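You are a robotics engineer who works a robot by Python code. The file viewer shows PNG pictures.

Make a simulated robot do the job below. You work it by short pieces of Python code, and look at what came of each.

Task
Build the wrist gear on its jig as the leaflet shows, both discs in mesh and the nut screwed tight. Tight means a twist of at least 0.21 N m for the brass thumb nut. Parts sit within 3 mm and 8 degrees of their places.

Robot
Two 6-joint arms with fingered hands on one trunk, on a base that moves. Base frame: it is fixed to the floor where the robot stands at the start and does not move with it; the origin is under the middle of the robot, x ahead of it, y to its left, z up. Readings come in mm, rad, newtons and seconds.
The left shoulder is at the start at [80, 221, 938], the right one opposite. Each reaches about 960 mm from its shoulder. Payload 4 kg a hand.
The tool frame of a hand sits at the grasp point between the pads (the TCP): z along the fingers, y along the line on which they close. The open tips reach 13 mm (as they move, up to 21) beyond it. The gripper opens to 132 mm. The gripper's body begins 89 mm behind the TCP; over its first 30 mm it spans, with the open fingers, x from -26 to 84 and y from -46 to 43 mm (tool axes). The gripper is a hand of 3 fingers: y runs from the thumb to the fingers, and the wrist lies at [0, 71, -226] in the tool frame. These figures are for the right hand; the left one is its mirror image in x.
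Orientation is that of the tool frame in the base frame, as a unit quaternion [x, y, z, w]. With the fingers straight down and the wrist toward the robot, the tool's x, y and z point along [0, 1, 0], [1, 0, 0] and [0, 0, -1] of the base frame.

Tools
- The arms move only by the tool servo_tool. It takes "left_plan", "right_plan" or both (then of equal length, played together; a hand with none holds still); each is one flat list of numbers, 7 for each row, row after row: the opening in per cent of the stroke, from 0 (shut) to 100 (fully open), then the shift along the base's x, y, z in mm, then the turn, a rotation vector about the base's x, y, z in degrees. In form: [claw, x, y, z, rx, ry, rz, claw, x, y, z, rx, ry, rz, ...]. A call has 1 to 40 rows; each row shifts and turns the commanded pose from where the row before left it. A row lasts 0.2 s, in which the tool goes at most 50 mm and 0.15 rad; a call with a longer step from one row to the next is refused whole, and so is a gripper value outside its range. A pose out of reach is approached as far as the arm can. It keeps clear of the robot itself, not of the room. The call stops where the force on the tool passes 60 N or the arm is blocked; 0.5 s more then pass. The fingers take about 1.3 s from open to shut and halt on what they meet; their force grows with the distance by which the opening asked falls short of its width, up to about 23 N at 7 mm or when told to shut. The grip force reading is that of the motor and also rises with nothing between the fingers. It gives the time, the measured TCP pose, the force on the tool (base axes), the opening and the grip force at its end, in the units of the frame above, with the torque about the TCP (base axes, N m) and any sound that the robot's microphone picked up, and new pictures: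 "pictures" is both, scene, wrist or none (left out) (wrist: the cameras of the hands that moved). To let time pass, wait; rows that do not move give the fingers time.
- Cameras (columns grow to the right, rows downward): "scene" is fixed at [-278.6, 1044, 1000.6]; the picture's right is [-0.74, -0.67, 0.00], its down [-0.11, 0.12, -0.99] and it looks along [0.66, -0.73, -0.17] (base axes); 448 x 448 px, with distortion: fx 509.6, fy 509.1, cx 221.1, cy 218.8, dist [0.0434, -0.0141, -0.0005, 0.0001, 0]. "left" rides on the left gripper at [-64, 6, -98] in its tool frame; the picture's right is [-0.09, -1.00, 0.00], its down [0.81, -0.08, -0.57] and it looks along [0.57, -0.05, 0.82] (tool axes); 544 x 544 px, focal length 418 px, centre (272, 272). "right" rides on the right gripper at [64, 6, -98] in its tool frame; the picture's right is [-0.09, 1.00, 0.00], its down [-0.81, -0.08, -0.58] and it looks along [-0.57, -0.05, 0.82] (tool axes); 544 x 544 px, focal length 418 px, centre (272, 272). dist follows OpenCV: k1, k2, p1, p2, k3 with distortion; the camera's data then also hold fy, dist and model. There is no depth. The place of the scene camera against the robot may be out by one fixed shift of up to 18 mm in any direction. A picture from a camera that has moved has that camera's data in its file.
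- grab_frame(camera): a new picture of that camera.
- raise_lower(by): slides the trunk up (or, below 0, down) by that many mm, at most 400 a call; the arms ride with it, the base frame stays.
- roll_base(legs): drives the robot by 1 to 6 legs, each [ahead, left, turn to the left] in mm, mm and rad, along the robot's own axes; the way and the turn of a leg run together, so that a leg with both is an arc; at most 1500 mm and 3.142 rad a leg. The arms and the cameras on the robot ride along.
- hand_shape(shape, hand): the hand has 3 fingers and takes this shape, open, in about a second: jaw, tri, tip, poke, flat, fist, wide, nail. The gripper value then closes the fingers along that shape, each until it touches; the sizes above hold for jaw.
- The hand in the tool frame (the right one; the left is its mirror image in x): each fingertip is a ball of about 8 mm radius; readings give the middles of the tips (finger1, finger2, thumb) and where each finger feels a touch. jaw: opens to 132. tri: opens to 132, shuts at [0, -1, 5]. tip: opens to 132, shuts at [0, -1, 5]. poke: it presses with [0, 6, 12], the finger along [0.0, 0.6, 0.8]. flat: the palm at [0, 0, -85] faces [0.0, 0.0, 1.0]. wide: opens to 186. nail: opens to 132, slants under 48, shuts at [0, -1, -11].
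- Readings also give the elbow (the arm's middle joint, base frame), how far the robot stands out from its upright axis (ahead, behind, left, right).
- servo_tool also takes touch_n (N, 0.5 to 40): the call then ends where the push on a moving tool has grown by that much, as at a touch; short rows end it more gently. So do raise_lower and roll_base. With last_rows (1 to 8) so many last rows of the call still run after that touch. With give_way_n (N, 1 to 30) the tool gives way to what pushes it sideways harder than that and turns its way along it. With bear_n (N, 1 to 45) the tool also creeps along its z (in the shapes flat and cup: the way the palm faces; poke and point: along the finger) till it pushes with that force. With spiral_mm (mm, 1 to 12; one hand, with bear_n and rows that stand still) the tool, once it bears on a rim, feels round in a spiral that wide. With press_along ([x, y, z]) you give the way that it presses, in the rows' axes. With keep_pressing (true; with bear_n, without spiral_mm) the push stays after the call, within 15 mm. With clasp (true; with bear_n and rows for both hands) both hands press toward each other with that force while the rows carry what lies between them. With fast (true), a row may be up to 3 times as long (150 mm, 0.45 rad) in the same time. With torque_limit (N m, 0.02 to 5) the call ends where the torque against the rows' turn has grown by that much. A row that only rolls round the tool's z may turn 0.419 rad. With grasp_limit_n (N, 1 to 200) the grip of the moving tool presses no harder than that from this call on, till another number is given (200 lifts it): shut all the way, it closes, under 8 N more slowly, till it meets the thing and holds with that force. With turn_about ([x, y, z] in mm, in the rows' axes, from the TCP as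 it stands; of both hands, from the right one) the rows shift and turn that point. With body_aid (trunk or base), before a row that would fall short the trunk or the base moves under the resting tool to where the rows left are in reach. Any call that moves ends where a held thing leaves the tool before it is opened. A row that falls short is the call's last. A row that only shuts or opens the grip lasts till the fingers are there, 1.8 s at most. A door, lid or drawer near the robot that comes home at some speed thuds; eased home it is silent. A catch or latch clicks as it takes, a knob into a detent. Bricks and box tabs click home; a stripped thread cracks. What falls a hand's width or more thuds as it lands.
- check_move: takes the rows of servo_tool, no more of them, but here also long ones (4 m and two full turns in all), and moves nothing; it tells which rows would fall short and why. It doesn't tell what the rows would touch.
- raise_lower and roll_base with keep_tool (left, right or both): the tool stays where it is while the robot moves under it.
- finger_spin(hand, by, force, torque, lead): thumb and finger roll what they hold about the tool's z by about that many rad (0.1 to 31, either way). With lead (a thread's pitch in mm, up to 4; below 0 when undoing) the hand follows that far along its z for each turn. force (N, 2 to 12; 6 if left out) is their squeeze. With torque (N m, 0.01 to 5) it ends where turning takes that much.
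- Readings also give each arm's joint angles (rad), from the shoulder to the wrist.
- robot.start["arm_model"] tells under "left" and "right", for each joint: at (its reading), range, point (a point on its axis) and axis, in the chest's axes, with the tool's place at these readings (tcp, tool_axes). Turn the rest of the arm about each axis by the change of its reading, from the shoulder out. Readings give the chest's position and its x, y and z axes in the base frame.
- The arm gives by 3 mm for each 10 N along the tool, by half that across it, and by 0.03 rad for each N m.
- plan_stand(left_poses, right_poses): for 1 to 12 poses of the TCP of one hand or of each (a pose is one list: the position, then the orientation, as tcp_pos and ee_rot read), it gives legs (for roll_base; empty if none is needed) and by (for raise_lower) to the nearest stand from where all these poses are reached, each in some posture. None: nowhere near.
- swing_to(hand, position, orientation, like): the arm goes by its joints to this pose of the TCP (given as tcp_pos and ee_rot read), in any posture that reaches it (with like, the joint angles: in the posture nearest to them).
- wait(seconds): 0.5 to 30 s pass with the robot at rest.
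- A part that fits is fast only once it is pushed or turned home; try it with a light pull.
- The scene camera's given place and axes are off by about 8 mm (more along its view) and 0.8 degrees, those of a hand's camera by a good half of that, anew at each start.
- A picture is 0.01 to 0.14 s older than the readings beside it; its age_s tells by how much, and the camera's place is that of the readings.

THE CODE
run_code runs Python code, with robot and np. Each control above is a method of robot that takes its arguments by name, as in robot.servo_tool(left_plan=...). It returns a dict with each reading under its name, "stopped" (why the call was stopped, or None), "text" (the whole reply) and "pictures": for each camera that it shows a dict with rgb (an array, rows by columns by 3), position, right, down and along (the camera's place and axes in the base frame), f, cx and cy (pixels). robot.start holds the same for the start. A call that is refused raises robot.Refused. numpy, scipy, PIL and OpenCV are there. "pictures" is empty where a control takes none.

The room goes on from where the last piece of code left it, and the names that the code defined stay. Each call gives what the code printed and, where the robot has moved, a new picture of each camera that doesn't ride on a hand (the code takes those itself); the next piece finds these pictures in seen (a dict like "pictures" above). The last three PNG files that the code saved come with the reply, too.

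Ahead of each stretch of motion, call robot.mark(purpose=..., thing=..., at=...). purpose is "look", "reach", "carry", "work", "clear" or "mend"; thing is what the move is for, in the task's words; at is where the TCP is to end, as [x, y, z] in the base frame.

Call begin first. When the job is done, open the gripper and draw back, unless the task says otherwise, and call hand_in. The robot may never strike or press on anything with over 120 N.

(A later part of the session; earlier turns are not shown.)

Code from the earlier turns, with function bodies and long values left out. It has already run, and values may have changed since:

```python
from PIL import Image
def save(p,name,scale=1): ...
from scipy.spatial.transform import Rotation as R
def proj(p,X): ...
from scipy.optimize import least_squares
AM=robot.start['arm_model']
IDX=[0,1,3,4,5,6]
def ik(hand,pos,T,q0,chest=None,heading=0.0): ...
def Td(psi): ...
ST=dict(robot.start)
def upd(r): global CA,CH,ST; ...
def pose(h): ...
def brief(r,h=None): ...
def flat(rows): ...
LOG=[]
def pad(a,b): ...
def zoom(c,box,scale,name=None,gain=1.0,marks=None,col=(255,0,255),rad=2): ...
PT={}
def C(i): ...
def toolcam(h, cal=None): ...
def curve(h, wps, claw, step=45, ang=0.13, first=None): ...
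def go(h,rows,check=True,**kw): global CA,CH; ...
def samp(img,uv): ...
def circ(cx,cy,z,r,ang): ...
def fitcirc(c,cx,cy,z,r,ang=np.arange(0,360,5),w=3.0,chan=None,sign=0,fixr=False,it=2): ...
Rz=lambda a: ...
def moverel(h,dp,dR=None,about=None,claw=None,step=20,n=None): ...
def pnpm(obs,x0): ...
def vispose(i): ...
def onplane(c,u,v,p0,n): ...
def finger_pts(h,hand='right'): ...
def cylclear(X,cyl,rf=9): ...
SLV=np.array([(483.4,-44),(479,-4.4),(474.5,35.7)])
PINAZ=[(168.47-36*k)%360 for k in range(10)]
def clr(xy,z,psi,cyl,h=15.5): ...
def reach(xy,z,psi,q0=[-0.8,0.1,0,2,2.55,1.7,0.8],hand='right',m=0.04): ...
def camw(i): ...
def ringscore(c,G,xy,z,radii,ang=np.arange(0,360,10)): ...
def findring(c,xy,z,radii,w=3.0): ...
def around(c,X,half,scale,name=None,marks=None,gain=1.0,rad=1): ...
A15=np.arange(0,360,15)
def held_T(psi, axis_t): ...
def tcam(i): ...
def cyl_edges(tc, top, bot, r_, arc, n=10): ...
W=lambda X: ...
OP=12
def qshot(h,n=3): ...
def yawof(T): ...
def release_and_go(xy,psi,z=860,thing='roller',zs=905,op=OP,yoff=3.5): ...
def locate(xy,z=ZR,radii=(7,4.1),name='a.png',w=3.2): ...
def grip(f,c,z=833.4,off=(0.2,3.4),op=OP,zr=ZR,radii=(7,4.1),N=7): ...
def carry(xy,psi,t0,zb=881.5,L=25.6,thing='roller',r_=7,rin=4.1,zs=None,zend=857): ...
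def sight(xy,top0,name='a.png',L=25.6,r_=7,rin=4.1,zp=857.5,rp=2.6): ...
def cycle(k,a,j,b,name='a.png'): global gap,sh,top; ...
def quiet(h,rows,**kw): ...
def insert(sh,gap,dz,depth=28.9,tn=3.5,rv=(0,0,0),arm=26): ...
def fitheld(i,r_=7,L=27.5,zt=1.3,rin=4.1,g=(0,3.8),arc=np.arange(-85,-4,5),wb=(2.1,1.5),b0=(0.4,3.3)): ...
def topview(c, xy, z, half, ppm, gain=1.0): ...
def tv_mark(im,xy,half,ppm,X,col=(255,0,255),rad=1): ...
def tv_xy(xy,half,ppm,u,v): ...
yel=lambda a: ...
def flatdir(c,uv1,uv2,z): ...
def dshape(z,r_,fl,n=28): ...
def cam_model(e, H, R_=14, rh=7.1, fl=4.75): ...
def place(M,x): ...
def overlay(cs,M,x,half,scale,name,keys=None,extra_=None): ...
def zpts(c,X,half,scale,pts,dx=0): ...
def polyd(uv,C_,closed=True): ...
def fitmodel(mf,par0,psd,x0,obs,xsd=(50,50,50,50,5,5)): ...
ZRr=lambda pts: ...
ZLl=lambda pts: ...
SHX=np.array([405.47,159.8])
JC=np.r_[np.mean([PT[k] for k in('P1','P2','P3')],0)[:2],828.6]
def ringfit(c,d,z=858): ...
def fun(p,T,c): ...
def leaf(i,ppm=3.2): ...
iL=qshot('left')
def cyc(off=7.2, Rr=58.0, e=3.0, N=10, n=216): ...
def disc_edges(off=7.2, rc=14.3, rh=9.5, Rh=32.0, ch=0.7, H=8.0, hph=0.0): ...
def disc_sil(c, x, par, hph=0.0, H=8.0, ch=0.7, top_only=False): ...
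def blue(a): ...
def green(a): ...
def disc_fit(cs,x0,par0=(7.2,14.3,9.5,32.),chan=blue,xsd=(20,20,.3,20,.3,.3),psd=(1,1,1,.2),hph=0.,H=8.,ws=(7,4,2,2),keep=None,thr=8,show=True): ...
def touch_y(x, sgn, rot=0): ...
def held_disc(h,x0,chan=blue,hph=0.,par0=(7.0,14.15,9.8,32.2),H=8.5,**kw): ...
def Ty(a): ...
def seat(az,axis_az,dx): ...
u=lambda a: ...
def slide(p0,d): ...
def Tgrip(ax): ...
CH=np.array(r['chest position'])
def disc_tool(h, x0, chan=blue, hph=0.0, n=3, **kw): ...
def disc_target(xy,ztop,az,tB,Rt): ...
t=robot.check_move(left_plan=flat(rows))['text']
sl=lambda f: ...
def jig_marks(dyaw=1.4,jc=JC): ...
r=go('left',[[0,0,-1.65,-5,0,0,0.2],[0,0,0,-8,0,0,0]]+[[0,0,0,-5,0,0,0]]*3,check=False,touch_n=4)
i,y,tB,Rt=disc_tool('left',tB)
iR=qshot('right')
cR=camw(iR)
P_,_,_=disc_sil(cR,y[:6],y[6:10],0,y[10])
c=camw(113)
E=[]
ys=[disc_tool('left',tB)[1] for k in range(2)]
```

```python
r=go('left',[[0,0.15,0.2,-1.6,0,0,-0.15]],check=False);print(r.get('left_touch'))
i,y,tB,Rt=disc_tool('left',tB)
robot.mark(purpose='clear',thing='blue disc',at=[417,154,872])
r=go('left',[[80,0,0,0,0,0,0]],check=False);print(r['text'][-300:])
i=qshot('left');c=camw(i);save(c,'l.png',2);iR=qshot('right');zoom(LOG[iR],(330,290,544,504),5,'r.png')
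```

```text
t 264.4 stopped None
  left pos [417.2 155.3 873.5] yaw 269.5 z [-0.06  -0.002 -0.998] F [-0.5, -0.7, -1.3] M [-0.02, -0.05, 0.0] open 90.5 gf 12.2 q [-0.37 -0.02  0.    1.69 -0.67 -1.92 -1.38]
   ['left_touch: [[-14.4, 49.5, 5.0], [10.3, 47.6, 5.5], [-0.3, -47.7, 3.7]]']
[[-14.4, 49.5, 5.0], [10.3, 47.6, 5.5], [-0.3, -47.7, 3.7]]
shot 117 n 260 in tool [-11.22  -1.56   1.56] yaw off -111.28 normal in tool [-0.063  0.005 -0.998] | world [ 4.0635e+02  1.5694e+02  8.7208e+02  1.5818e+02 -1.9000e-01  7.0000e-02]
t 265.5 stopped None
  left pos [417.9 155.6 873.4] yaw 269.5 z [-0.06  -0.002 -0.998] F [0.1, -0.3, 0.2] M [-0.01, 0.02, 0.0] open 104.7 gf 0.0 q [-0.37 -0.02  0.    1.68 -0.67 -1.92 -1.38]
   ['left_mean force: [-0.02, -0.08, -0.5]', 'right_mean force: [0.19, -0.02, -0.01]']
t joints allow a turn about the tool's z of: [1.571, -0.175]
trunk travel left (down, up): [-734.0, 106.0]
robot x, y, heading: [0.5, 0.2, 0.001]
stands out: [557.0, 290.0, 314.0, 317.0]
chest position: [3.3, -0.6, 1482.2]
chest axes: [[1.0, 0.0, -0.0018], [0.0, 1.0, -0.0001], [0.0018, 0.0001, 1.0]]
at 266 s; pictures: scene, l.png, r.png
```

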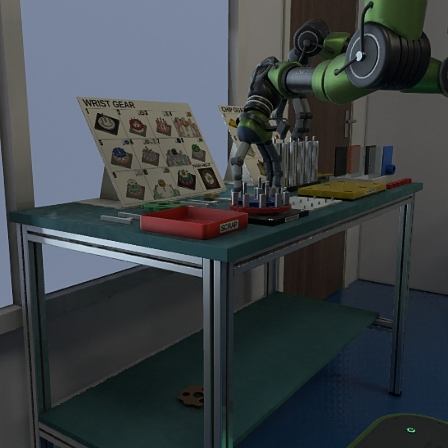

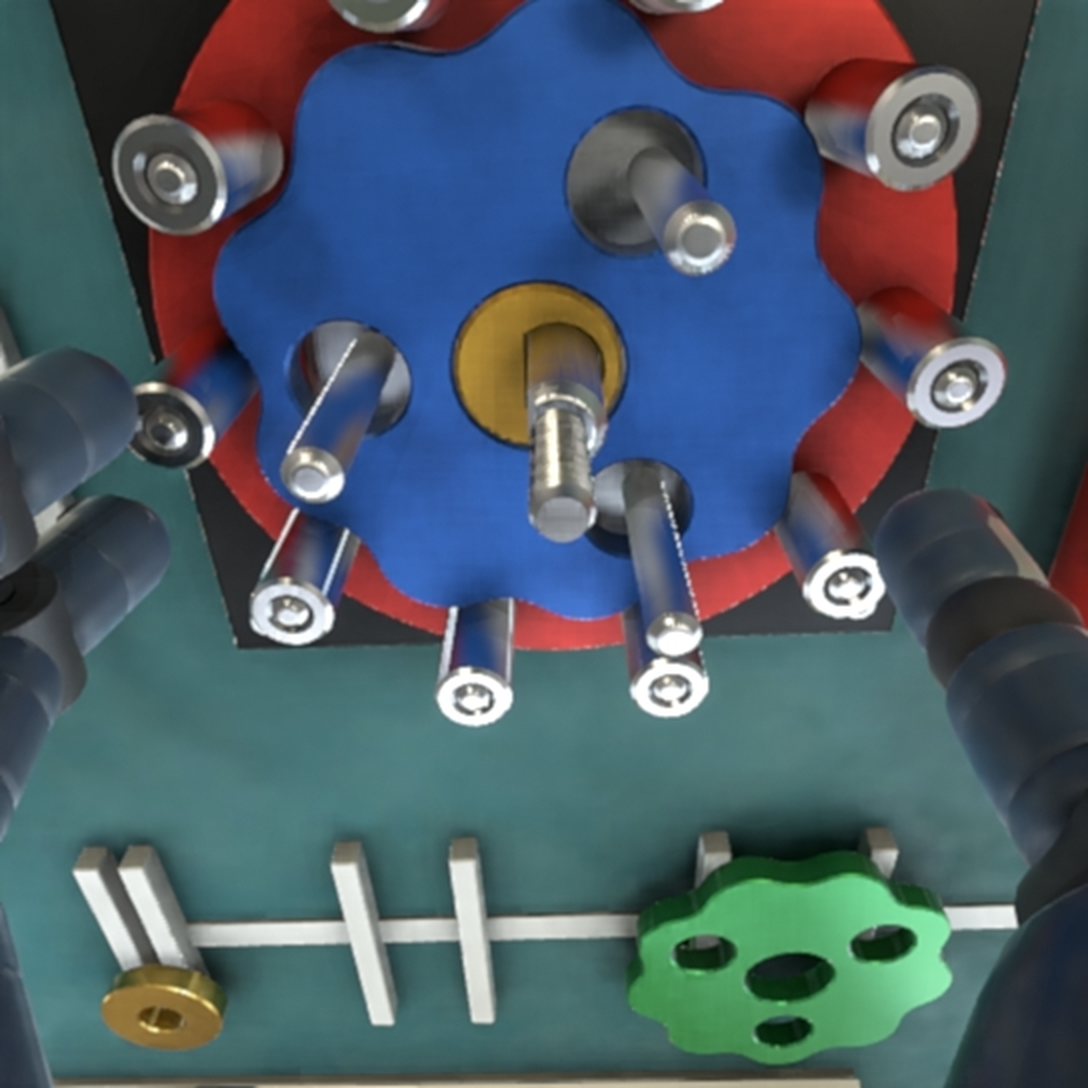

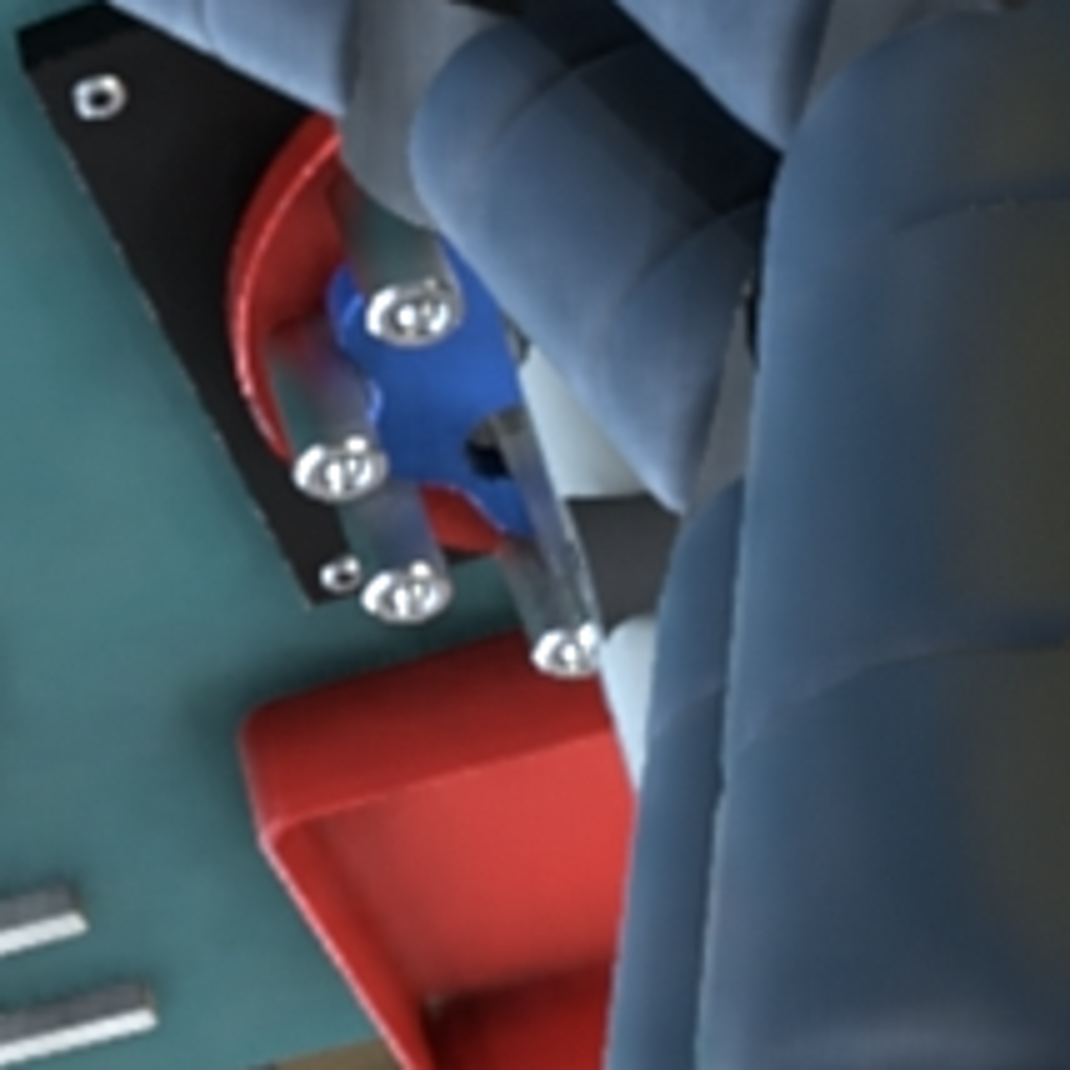

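```python
c=camw(118) if LOG[118]['hand']=='left' else None
y,obs=disc_fit([c],[405.8,156.8,837,158,0,0],(7.0,13.95,9.6,32.2),H=8.5,xsd=(20,20,20,20,5,5),psd=(.02,.1,.1,.02),keep=lambda c,P_,K:np.array([k[0]=='rim' and k[1]<0 or k[0]=='h' and k[1]<0 for k in K]))
for k in (1,2,3,4,5,6,7,8):
    p=JC[:2]+58.1*u(PINAZ[k]+1.4);f,s=findring(c,p,858.6,(6.5,4.1),w=1.8);d=f-JC[:2];print('roller',k,(f-p).round(2),'az off %.2f'%((np.degrees(np.arctan2(d[1],d[0]))-PINAZ[k]+180)%360-180),round(np.hypot(*d),2),round(s,1))
yG,obs=disc_fit([camw(103)],[612,253,817,31,0,0],(7.0,13.95,9.6,32.2),chan=green,hph=-20,H=8.5,xsd=(20,20,1,20,1,1),psd=(.02,.1,.1,.02),ws=(12,7,4,2))
P_,_,_=disc_sil(camw(103),yG[:6],yG[6:10],-20,yG[10]);zoom(LOG[103],(200,280,460,500),4,'a.png',1.0,proj(camw(103),P_),rad=1)
ca,cb=camw(94),camw(104);print(LOG[104]['hand'])
for s in SLV:
    best=[]
    for z in (838,839,840,841,842,843):
        fa,sa=findring(ca,s,z,(5.3,3.9),w=3);fb,sb=findring(cb,s,z,(5.3,3.9),w=4);best.append((round(np.linalg.norm(fa-fb),2),z,fa.round(1)))
    print(sorted(best,key=lambda b:b[0])[:2])
f,_=findring(ca,SLV[0],840.7,(5.3,3.9),w=3)
around(ca,np.r_[f,840.7],45,10,'b.png',proj(ca,np.r_[circ(*f,840.7,5.5,A15),circ(*f,840.7,4,A15),circ(*f,806,5.5,A15)]))
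```

```text
pose [ 4.0693e+02  1.5661e+02  8.3878e+02  1.5807e+02  2.0000e-01 -1.7000e-01] sd [0.07 0.05 0.12 0.07 0.2  0.16] 
par [ 7.   13.95 10.16 32.2   8.5 ] n [197] med px 0.42
roller 1 [-0.2  0. ] az off 1.54 58.24 25.3
roller 2 [-0.2  0. ] az off 1.60 58.13 30.7
roller 3 [ 0.3 -0.2] az off 1.05 58.07 32.2
roller 4 [ 0.6 -0.4] az off 0.79 58.47 30.4
roller 5 [ 0.7 -0.5] az off 1.04 58.88 29.7
roller 6 [ 0.6 -0.6] az off 1.42 58.95 30.0
roller 7 [-0.1 -1.6] az off 1.09 59.67 18.2
roller 8 [-0.2 -1.6] az off 1.96 59.61 22.7
pose [ 6.1486e+02  2.5399e+02  8.1485e+02  2.9750e+01 -5.8000e-01  3.2000e-01] sd [0.16 0.06 0.18 0.12 0.12 0.13] 
par [ 7.   13.56  9.59 32.79  8.5 ] n [306] med px 0.52
right
[(np.float64(0.1), 838, array([482.6, -41.9])), (np.float64(0.1), 839, array([482.6, -42.2]))]
[(np.float64(0.36), 841, array([478.2,  -3.4])), (np.float64(0.41), 838, array([478. ,  -1.8]))]
[(np.float64(2.48), 840, array([475.3,  38.2])), (np.float64(2.56), 841, array([475.2,  37.5]))]
at 266 s; pictures: a.png, b.png
```

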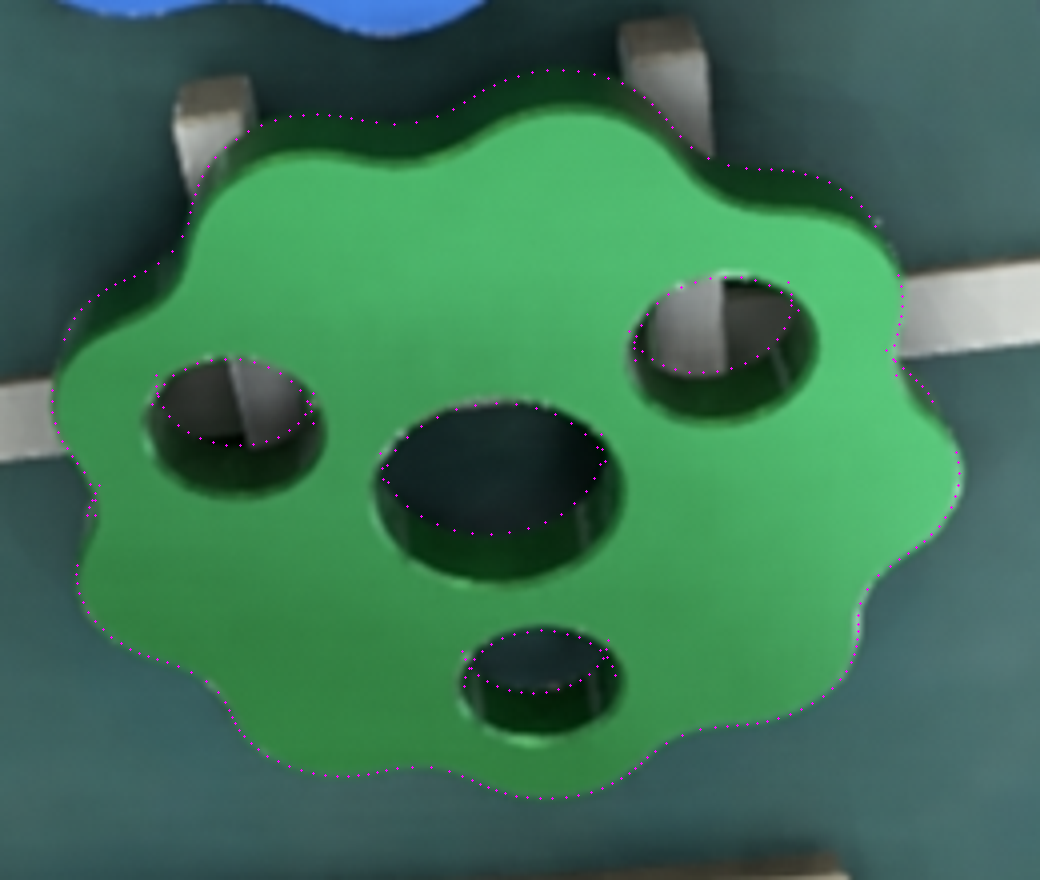

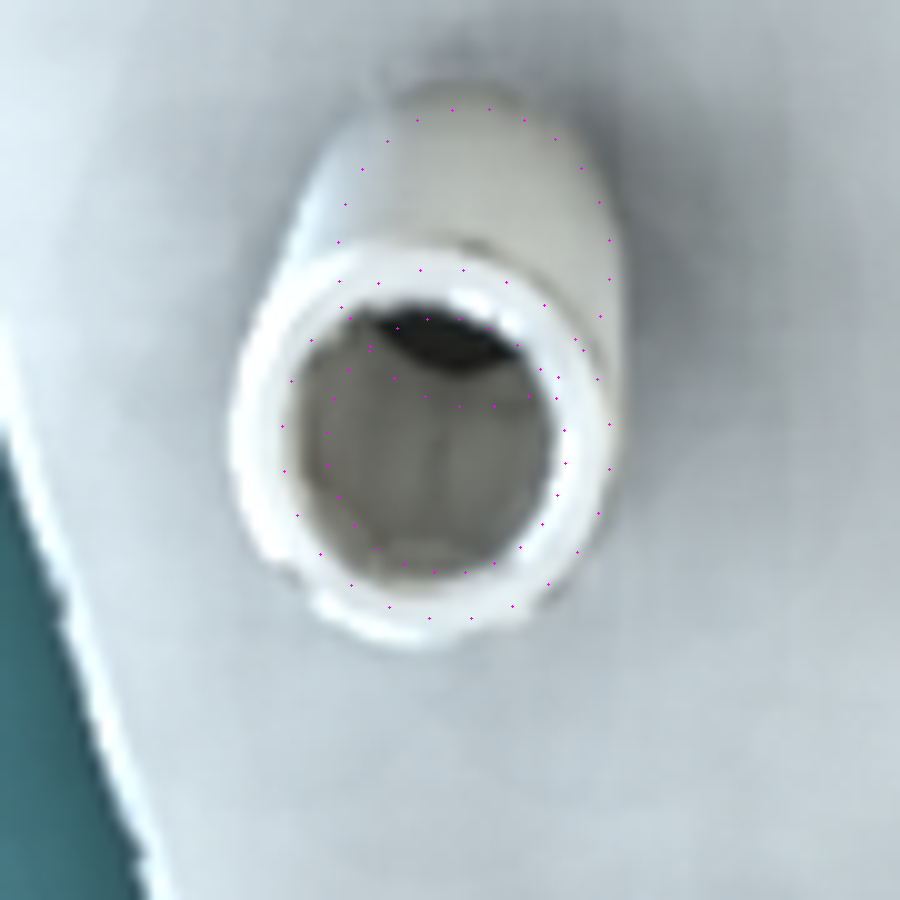

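```python
c=camw(118);ims=[]
for k in ('P1','P2','P3'):
    f,s=findring(c,PT[k][:2],876.4,(2.2,),w=1.2)
    a0={'P1':38,'P2':158,'P3':278}[k];h0=np.array([406.2,156.6])+32*u(a0)
    h,e=fitcirc(c,*h0,837.4,10.5,chan=lambda a:a[...,2]-a[...,0],w=1.5)
    print(k,f.round(2),h.round(2),'offset',(h[:2]-f).round(2),np.linalg.norm(h[:2]-f).round(2))
    ims.append(around(c,np.r_[h[:2],837.4],48,5,None,proj(c,np.r_[circ(*f,837.4,6.5,A15),circ(*f,837.4,3.9,A15),circ(*f,875,3.9,A15),circ(*h[:2],837.4,h[2],A15)]),gain=1.4))
Image.fromarray(np.concatenate(ims,1)).save('a.png')
f,_=findring(ca,SLV[0],840.7,(6.3,4.4),w=3);print(f)
print(fitcirc(ca,*f,840.7,4.3,w=1),fitcirc(ca,*f,840.2,6.5,w=1,ang=np.arange(10,200,5)))
```

```text
P1 [429.78 180.05] [433.14 176.62  10.62] offset [ 3.37 -3.44] 4.81
P2 [376.18 172.54] [377.1  168.95  10.37] offset [ 0.93 -3.59] 3.71
P3 [410.06 126.95] [411.88 124.72  10.42] offset [ 1.82 -2.24] 2.88
[483.4 -42.7]
(array([483.38844531, -42.65468186,   4.45690781]), 0.11276387211990624) (array([483.45522168, -42.59513738,   6.36139015]), 0.09205342029204377)
at 266 s; pictures: a.png
```

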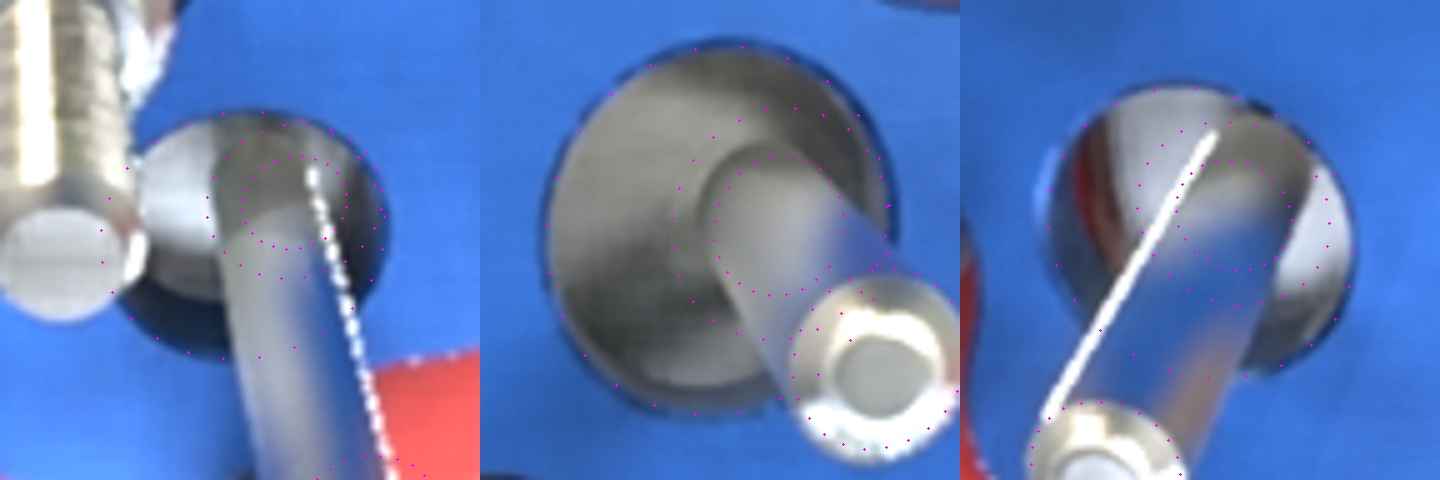

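```python
pl,Tl=pose('left')
TV=R.from_rotvec(np.radians([-22,0,0])).as_matrix()@Td(200);pV=np.array([420,385,950.]);print(TV[:,2])
sl=lambda f:R.from_rotvec(f*R.from_matrix(TV@Tl.T).as_rotvec()).as_matrix()@Tl
rowsL=curve('left',[(pl+[0,2,30],Tl),(pl+[0,45,50],sl(0.1)),(pl+[2,140,66],sl(0.55)),(pV,TV)],lambda s:min(100,80+60*s),step=30)
S0=np.array([483.4,-42.9]);T1=Td(165);p1=np.r_[S0,867]-3.5*T1[:,1]
rowsR=curve('right',[(np.array([487,-55,920.]),T1),(p1,T1)],lambda s:30+(OP-30)*min(1,s*2),step=14)
a,b=pad(rowsL,rowsR);print(len(rowsL),len(rowsR))
t=robot.check_move(left_plan=flat(a),right_plan=flat(b))['text'];print(t);assert t.startswith('every')
robot.mark(purpose='reach',thing='sleeve',at=[483.4,-42.9,840])
r=upd(robot.servo_tool(left_plan=flat(a),right_plan=flat(b)));brief(r,'left');brief(r,'right');CH=np.array(r['chest position'])
ZS=840.7;RS=(6.4,4.45)
f,c,im=locate(S0,z=ZS,radii=RS,name='a.png');iL=qshot('left');save(LOG[iL],'l.png',2)
```

```text
[ 0.         -0.37460659 -0.92718385]
12 9
left hand would fall short: row 11, 12 (row 11: joint 6 at its end (1 is at the shoulder); short by 16.0 mm and 0.105 rad; another posture of the arm reaches the last pose; with body_aid the robot looks for a place from which the rows are in reach)
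left fingertips at the last pose, as now bent (base frame): [[358.0, 374.0, 949.0], [367.0, 353.0, 956.0], [477.0, 402.0, 939.0]]
right fingertips at the last pose, as now bent (base frame): [[458.0, -47.0, 862.0], [464.0, -24.0, 862.0], [516.0, -50.0, 863.0]]
Traceback (most recent call last):
  File "code133", line 8, in <module>
    t=robot.check_move(left_plan=flat(a),right_plan=flat(b))['text'];print(t);assert t.startswith('every')
                                                                                     ~~~~~~~~~~~~^^^^^^^^^
AssertionError
at 266 s; pictures: scene
```

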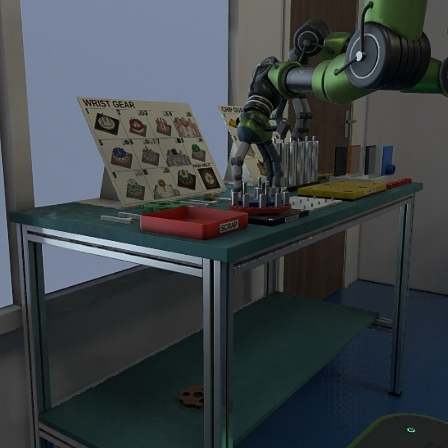

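```python
tcL=toolcam('left');q0=np.array(ST['left_joint angles']);rgL=np.array(AM['left']['range'])[IDX]
def camof(h,p,T):
    tc=toolcam(h);M=T@np.array([tc['right'],tc['down'],tc['along']]).T
    return dict(position=p+T@tc['position'],right=M[:,0],down=M[:,1],along=M[:,2],f=tc['f'],cx=tc['cx'],cy=tc['cy'])
for x in (350,380,410):
  for psi in (205,212):
    for tl in (15,25):
        T=R.from_rotvec(np.radians(tl)*np.r_[u(psi),0]).as_matrix()@Td(psi);p=np.array([x,370,945.])
        q,e=ik('left',p,T,[0.3,0,0,1.8,0,-1.5,-2.5],CH);cc=camof('left',p,T)
        print(x,psi,tl,T[:,2].round(2),q.round(2),round(e,1),proj(cc,[405,160,860])[0].round(),'wrist',(p+T@[0,71,-226]).round())
```

```text
350 205 15 [ 0.11 -0.23 -0.97] [ 0.53 -0.37  0.    2.2   0.08 -1.14 -3.  ] 47.7 [199. 354.] wrist [ 261.  393. 1163.]
350 205 25 [ 0.18 -0.38 -0.91] [ 0.64 -0.34  0.    2.18  0.25 -1.19 -3.  ] 60.8 [203. 304.] wrist [ 245.  427. 1150.]
350 212 15 [ 0.14 -0.22 -0.97] [ 0.59 -0.38  0.    2.2   0.12 -1.12 -3.  ] 29.1 [165. 348.] wrist [ 259.  382. 1163.]
350 212 25 [ 0.22 -0.36 -0.91] [ 0.69 -0.36  0.    2.18  0.27 -1.15 -3.  ] 42.9 [171. 299.] wrist [ 239.  413. 1150.]
380 205 15 [ 0.11 -0.23 -0.97] [ 0.52 -0.3   0.    2.15  0.1  -1.15 -3.  ] 40.1 [162. 344.] wrist [ 291.  393. 1163.]
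380 205 25 [ 0.18 -0.38 -0.91] [ 0.62 -0.27  0.    2.12  0.27 -1.2  -3.  ] 51.8 [168. 295.] wrist [ 275.  427. 1150.]
380 212 15 [ 0.14 -0.22 -0.97] [ 0.57 -0.31  0.    2.15  0.14 -1.13 -3.  ] 20.8 [128. 335.] wrist [ 289.  382. 1163.]
380 212 25 [ 0.22 -0.36 -0.91] [ 0.66 -0.3   0.    2.12  0.3  -1.15 -3.  ] 33.4 [134. 287.] wrist [ 269.  413. 1150.]
410 205 15 [ 0.11 -0.23 -0.97] [ 0.5  -0.23  0.    2.08  0.12 -1.16 -3.  ] 33.1 [123. 333.] wrist [ 321.  393. 1163.]
410 205 25 [ 0.18 -0.38 -0.91] [ 0.6  -0.21  0.    2.06  0.29 -1.19 -3.  ] 43.7 [129. 285.] wrist [ 305.  427. 1150.]
410 212 15 [ 0.14 -0.22 -0.97] [ 0.55 -0.24  0.    2.09  0.16 -1.14 -3.  ] 13.1 [ 88. 322.] wrist [ 319.  382. 1163.]
410 212 25 [ 0.22 -0.36 -0.91] [ 0.64 -0.24  0.    2.06  0.32 -1.14 -3.  ] 24.7 [ 95. 275.] wrist [ 299.  413. 1150.]
at 266 s; pictures: none, as the robot has not moved
```

```python
TV0=R.from_quat([0.786,-0.544,0.113,0.27]).as_matrix()
pV=np.array([395,355,1085.]);TV=Rz(4)@TV0
q,e=ik('left',pV,TV,[0.65,0.06,0,2.25,0.58,-1.96,-2.94],CH);print(q.round(2),e,proj(camof('left',pV,TV),[405,160,860]))
pl,Tl=pose('left');sl=lambda f:R.from_rotvec(f*R.from_matrix(TV@Tl.T).as_rotvec()).as_matrix()@Tl
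rowsL=curve('left',[(pl+[0,2,30],sl(0.02)),(pl+[-2,45,68],sl(0.22)),(pl+[-10,130,140],sl(0.62)),(pV,TV)],lambda s:min(100,80+60*s),step=36)
a,b=pad(rowsL,rowsR);print(len(rowsL),len(rowsR))
t=robot.check_move(left_plan=flat(a),right_plan=flat(b))['text'];print(t);assert t.startswith('every')
robot.mark(purpose='reach',thing='sleeve',at=[483.4,-42.9,840])
r=upd(robot.servo_tool(left_plan=flat(a),right_plan=flat(b)));brief(r,'left');brief(r,'right');CH=np.array(r['chest position'])
ZS=840.7;RS=(6.4,4.45)
f,c,im=locate(S0,z=ZS,radii=RS,name='a.png');iL=qshot('left');save(LOG[iL],'l.png',2)
```

```text
[ 0.72  0.07  0.    2.16  0.56 -1.9  -2.98] 5.752053736777956e-05 [[278.12474924 127.50099496]]
11 9
every row is in reach
left fingertips at the last pose, as now bent (base frame): [[334.0, 341.0, 1093.0], [345.0, 323.0, 1104.0], [449.0, 372.0, 1063.0]]
right fingertips at the last pose, as now bent (base frame): [[458.0, -47.0, 862.0], [464.0, -24.0, 862.0], [516.0, -50.0, 863.0]]
t 268.5 stopped None
  left pos [ 394.5  355.1 1083.3] yaw 199.6 z [-0.077 -0.556 -0.828] F [-0.2, 0.8, -0.6] M [0.04, -0.05, 0.0] open 131.4 gf 0.1 q [ 0.73  0.07  0.    2.17  0.57 -1.9  -2.99]
t 268.5 stopped None
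  right pos [487.8 -42.3 866.5] yaw 165.0 z [ 0.007  0.    -1.   ] F [-0.2, 0.1, -1.3] M [-0.02, -0.01, -0.01] open 16.4 gf 0.1 q [-0.53  0.02  0.    1.62  2.62  1.16  0.89]
found [484.6 -43. ] expected [483.4 -42.9] score 22.1 tcp [488.  -42.2 867.2]
at 268 s; pictures: scene, a.png, l.png
```

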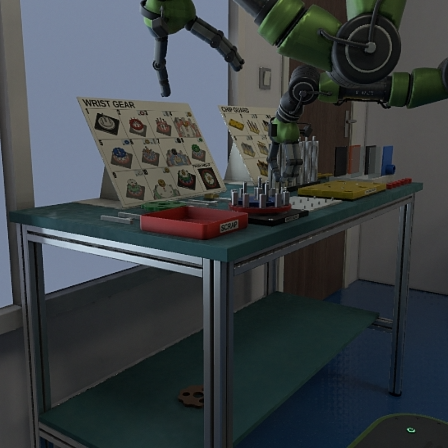

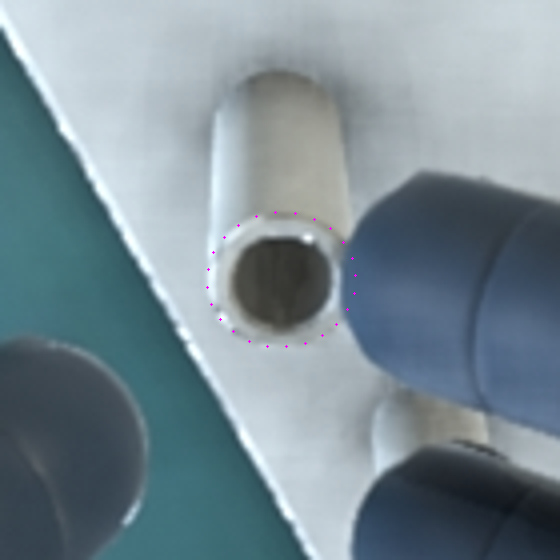

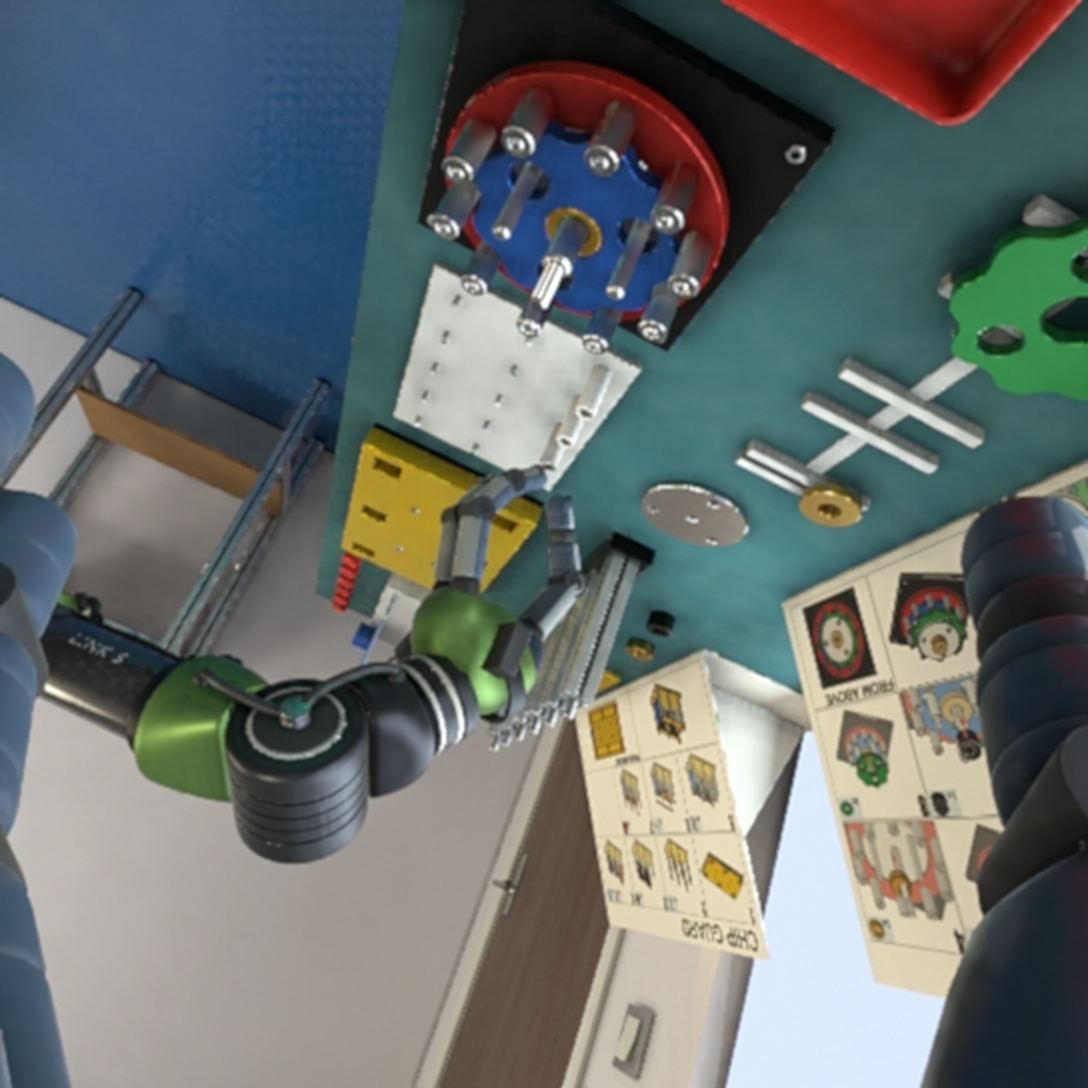

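```python
for z in (838,839,840,841,842):
    fa,sa=findring(ca,S0,z,RS,w=3);fb,sb=findring(c,S0,z,RS,w=3);print(z,(fb-fa).round(1),round(sa,1),round(sb,1))
t0=grip(f,c,z=839.6,zr=ZS,radii=RS,N=5)
top=carry(PT['P1'][:2],155,t0,zb=901,L=34.7,thing='sleeve',r_=6.4,rin=4.45,zend=877)
sh,gap,im=sight(PT['P1'][:2],top,'a.png',L=34.7,r_=6.4,rin=4.45,zp=876.4,rp=2.2);brief(ST,'right')
iL=qshot('left');zoom(LOG[iL],(190,20,390,220),5,'l.png')
```

```text
838 [1.5 0.6] 28.1 21.7
839 [1.2 0.2] 28.4 21.8
840 [ 1.2 -0.1] 28.6 22.0
841 [ 1.1 -0.4] 28.5 22.1
842 [ 1.  -0.7] 28.3 21.9
before closing, in tool [-0.5  3.5 -1.5] score 27.9
open 4.5 gf 4.9 [[6.2, 7.1, 4.8], [-5.7, 7.3, 4.6], [1.2, -1.8, 4.2]]
top [-0.6  4.5 -1.5] bot [-1.6  2.1 33.2] axis [ 0.052  0.012 -1.001] | pin [431.3 179.1] exp [431.4 178.7] s 12.9 | shift [-2.9  0.4] gap 24.9 open 3.0
t 273.5 stopped None
  right pos [436.5 176.3 934.2] yaw 155.1 z [-0.023  0.014 -1.   ] F [-1.1, 0.0, 0.0] M [0.01, 0.01, -0.01] open 3.0 gf 5.7 q [-0.96  0.37  0.    1.36  2.48  1.59  1.34]
at 273 s; pictures: scene, a.png, l.png
```

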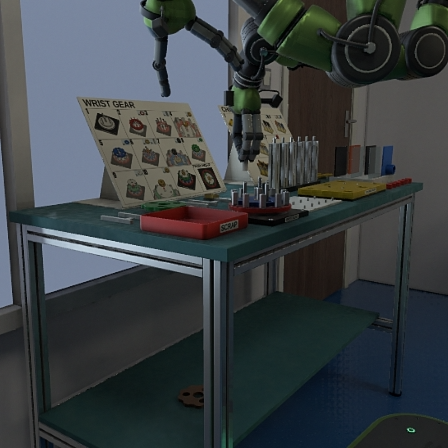

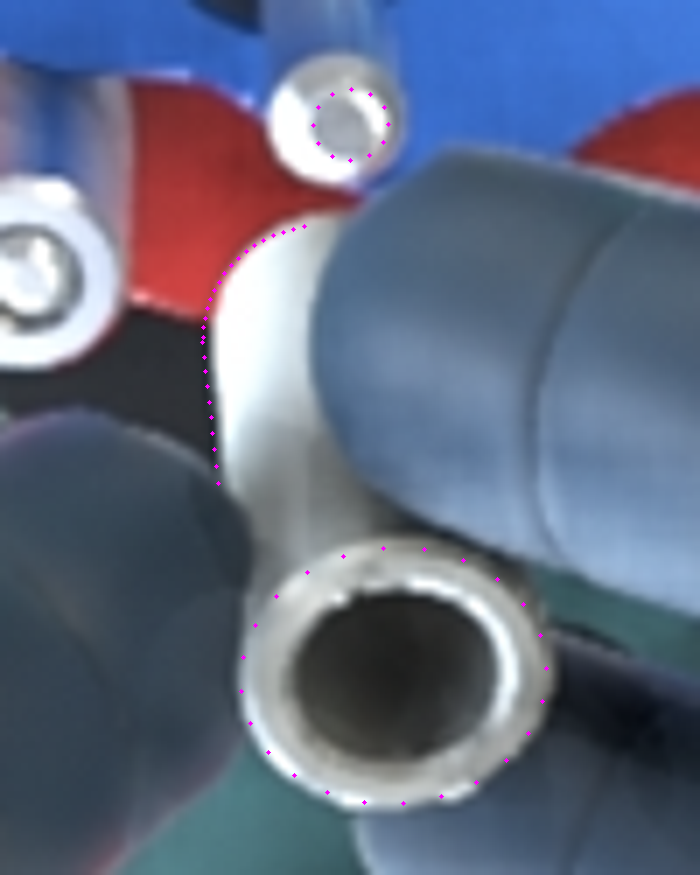

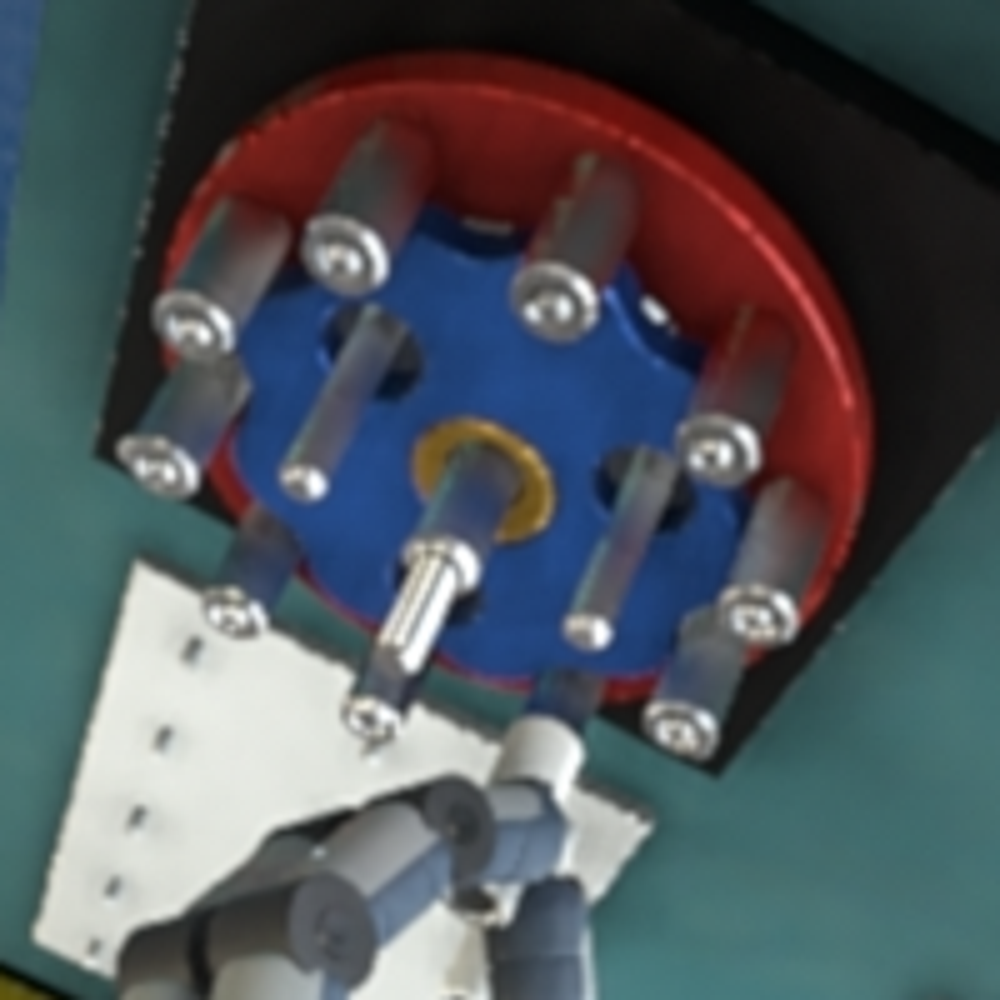

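```python
def sub_edges(G,c,P_,N_,w,sign=0):
    # sub-pixel edge search across projected model points; returns found pixels, pixel normals, strength
    uv=proj(c,P_);n=proj(c,P_+0.3*N_)-uv;n/=np.linalg.norm(n,axis=1)[:,None]
    s=np.arange(-w,w+.01,.2);pr=samp(G,uv[:,None]+s[None,:,None]*n[:,None]);g=np.gradient(pr,axis=1)*5
    g=np.linalg.norm(g,axis=2) if g.ndim==3 else (abs(g) if sign==0 else sign*g)
    j=g.argmax(1);return uv+s[j][:,None]*n,n,g.max(1)
def sight2(i,xy,top0,L=34.7,r_=6.45,rin=4.45,zp=876.4,name='a.png',b0=None):
    top,bot,_=fitheld(i,r_=r_,L=L,zt=top0[2],rin=rin,g=top0[:2],wb=(2.4,2.1),b0=(0,3) if b0 is None else b0);tc=tcam(i);G=tc['rgb'].astype(np.float32)
    arc=np.arange(-85,-4,5)
    for w in (2.5,1.2):
        P_,N_=cyl_edges(tc,top,bot,r_,arc);q,n,st=sub_edges(G,tc,P_,N_,w)
        f=lambda b:((proj(tc,cyl_edges(tc,top,np.r_[b,bot[2]],r_,arc)[0])-q)*n).sum(1)*np.sqrt(np.minimum(st,60)/60)*3
        bot=np.r_[least_squares(f,bot[:2],loss='cauchy').x,bot[2]]
    c=camw(i);pin,_=findring(c,xy,zp-2.5,(4.0,),w=2.4)
    for w in (2.5,1.2):
        a=np.arange(0,360,10);P_=circ(*pin,zp-2.5,4.1,a);N_=circ(0,0,0,1,a);q,n,st=sub_edges(G,c,P_,N_,w)
        wt=np.sqrt(np.minimum(st,60)/60)*((N_@(c['position']-P_[0]))<0.35*np.linalg.norm((c['position']-P_[0])[:2]))
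        pin=least_squares(lambda b:((proj(c,circ(*b,zp-2.5,4.1,a))-q)*n).sum(1)*wt*3,pin,loss='cauchy').x
    b=c['p']+c['Tm']@bot;ax=c['Tm']@(bot-top)/L
    print('top',top.round(1),'bot',bot.round(1),'axis',ax.round(3),'| pin',pin.round(1),'exp',np.round(xy,1),'| shift',(pin-b[:2]).round(1),'gap %.1f'%(b[2]-zp))
    im=zoom(c,(235,150,335,285),7,None,marks=np.r_[proj(tc,circ(*top,r_,A15)),proj(tc,cyl_edges(tc,top,bot,r_,arc)[0]),proj(c,circ(*pin,zp-2.5,4.1,A15)),proj(c,circ(*pin,zp,1.9,A15[::2]))])
    cl=camw(qshot('left'));pl_,_=findring(cl,xy,zp-1,(3,),w=3);d=np.r_[pl_-pin,0]
    im2=around(cl,b+d-[0,0,8],33.75,14,None,proj(cl,np.r_[circ(*(b+d),r_,A15),circ(*pl_,zp-2.5,4.1,A15)]),rad=2)
    Image.fromarray(np.concatenate([im,np.pad(im2,((0,max(0,im.shape[0]-im2.shape[0])),(0,0),(0,0)))[:im.shape[0]]],1)).save(name)
    return pin-b[:2],b[2]-zp,ax
iS=len(LOG)-2;print(LOG[iS]['hand'])
sh,gap,ax=sight2(iS,PT['P1'][:2],top)
```

```text
right
top [-0.6  4.5 -1.5] bot [-1.1  2.7 33.2] axis [ 0.029  0.008 -1.001] | pin [432.2 179.4] exp [431.4 178.7] | shift [-1.2  0.9] gap 24.9
at 273 s; pictures: a.png
```

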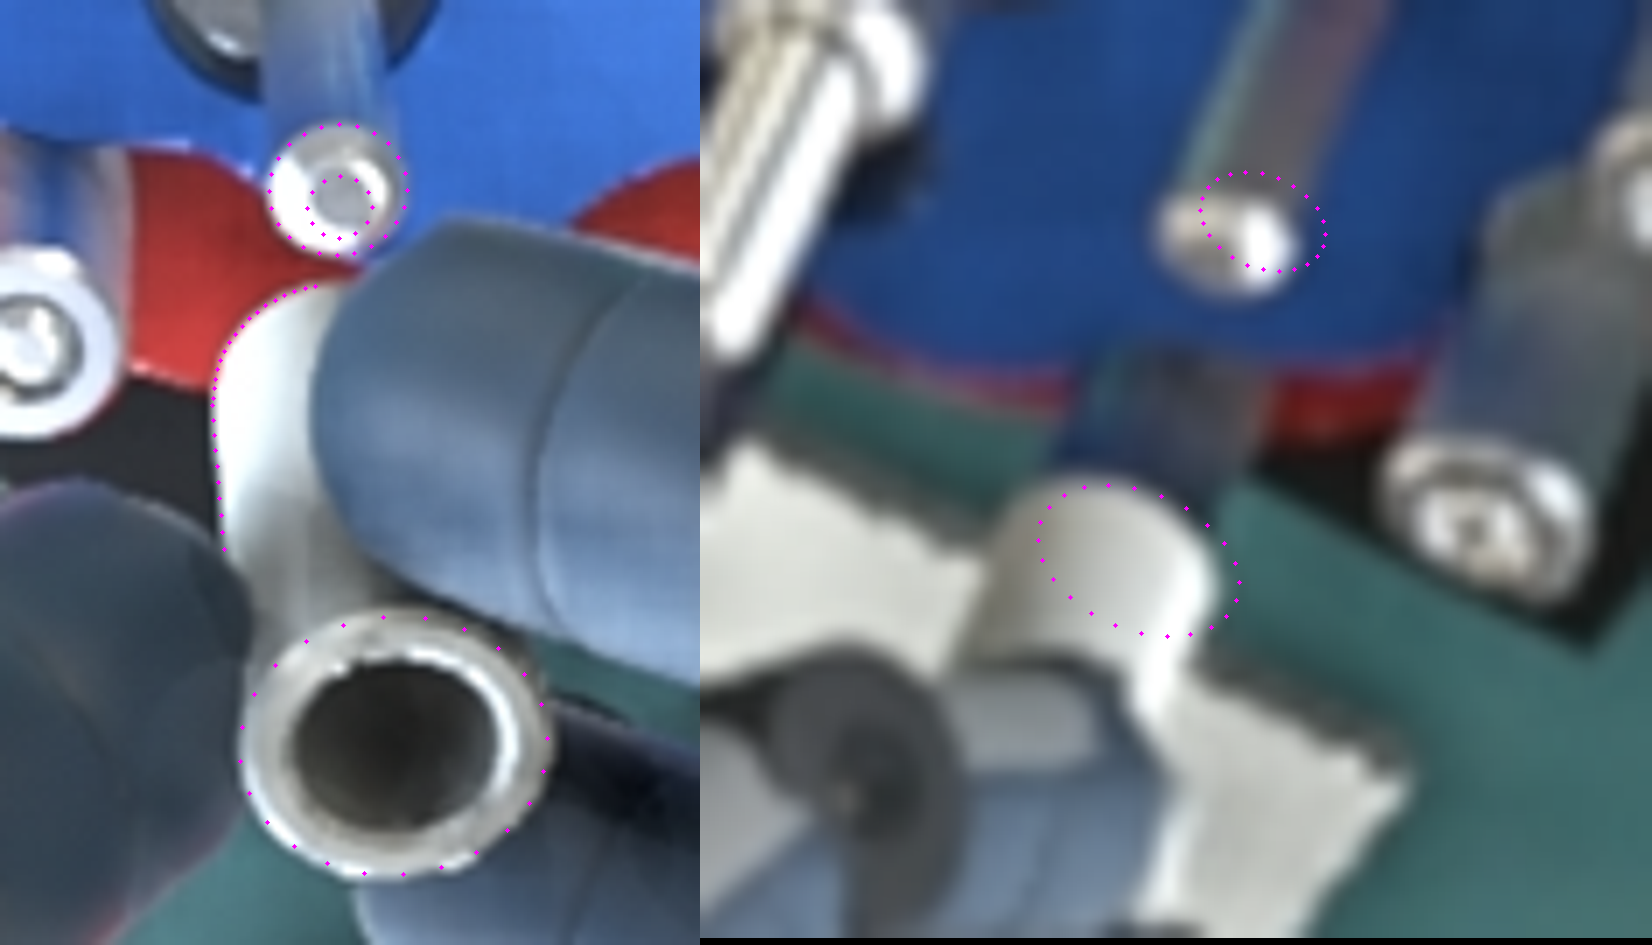

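```python
rvof=lambda ax:(-np.degrees(ax[1]),np.degrees(ax[0]),0)
ok=insert(np.array([-1.5,0.5]),gap,0,depth=33,rv=rvof(ax),arm=33);print(ok)
i=qshot('right');zoom(LOG[i],(172,150,392,370),4.5,'a.png');iL=qshot('left');zoom(LOG[iL],(190,20,390,220),5,'l.png')
```

```text
went down 36.4 of 36.5 F [-0.5, -1.3, 0.6] z 876.3
True
at 277 s; pictures: scene, a.png, l.png
```

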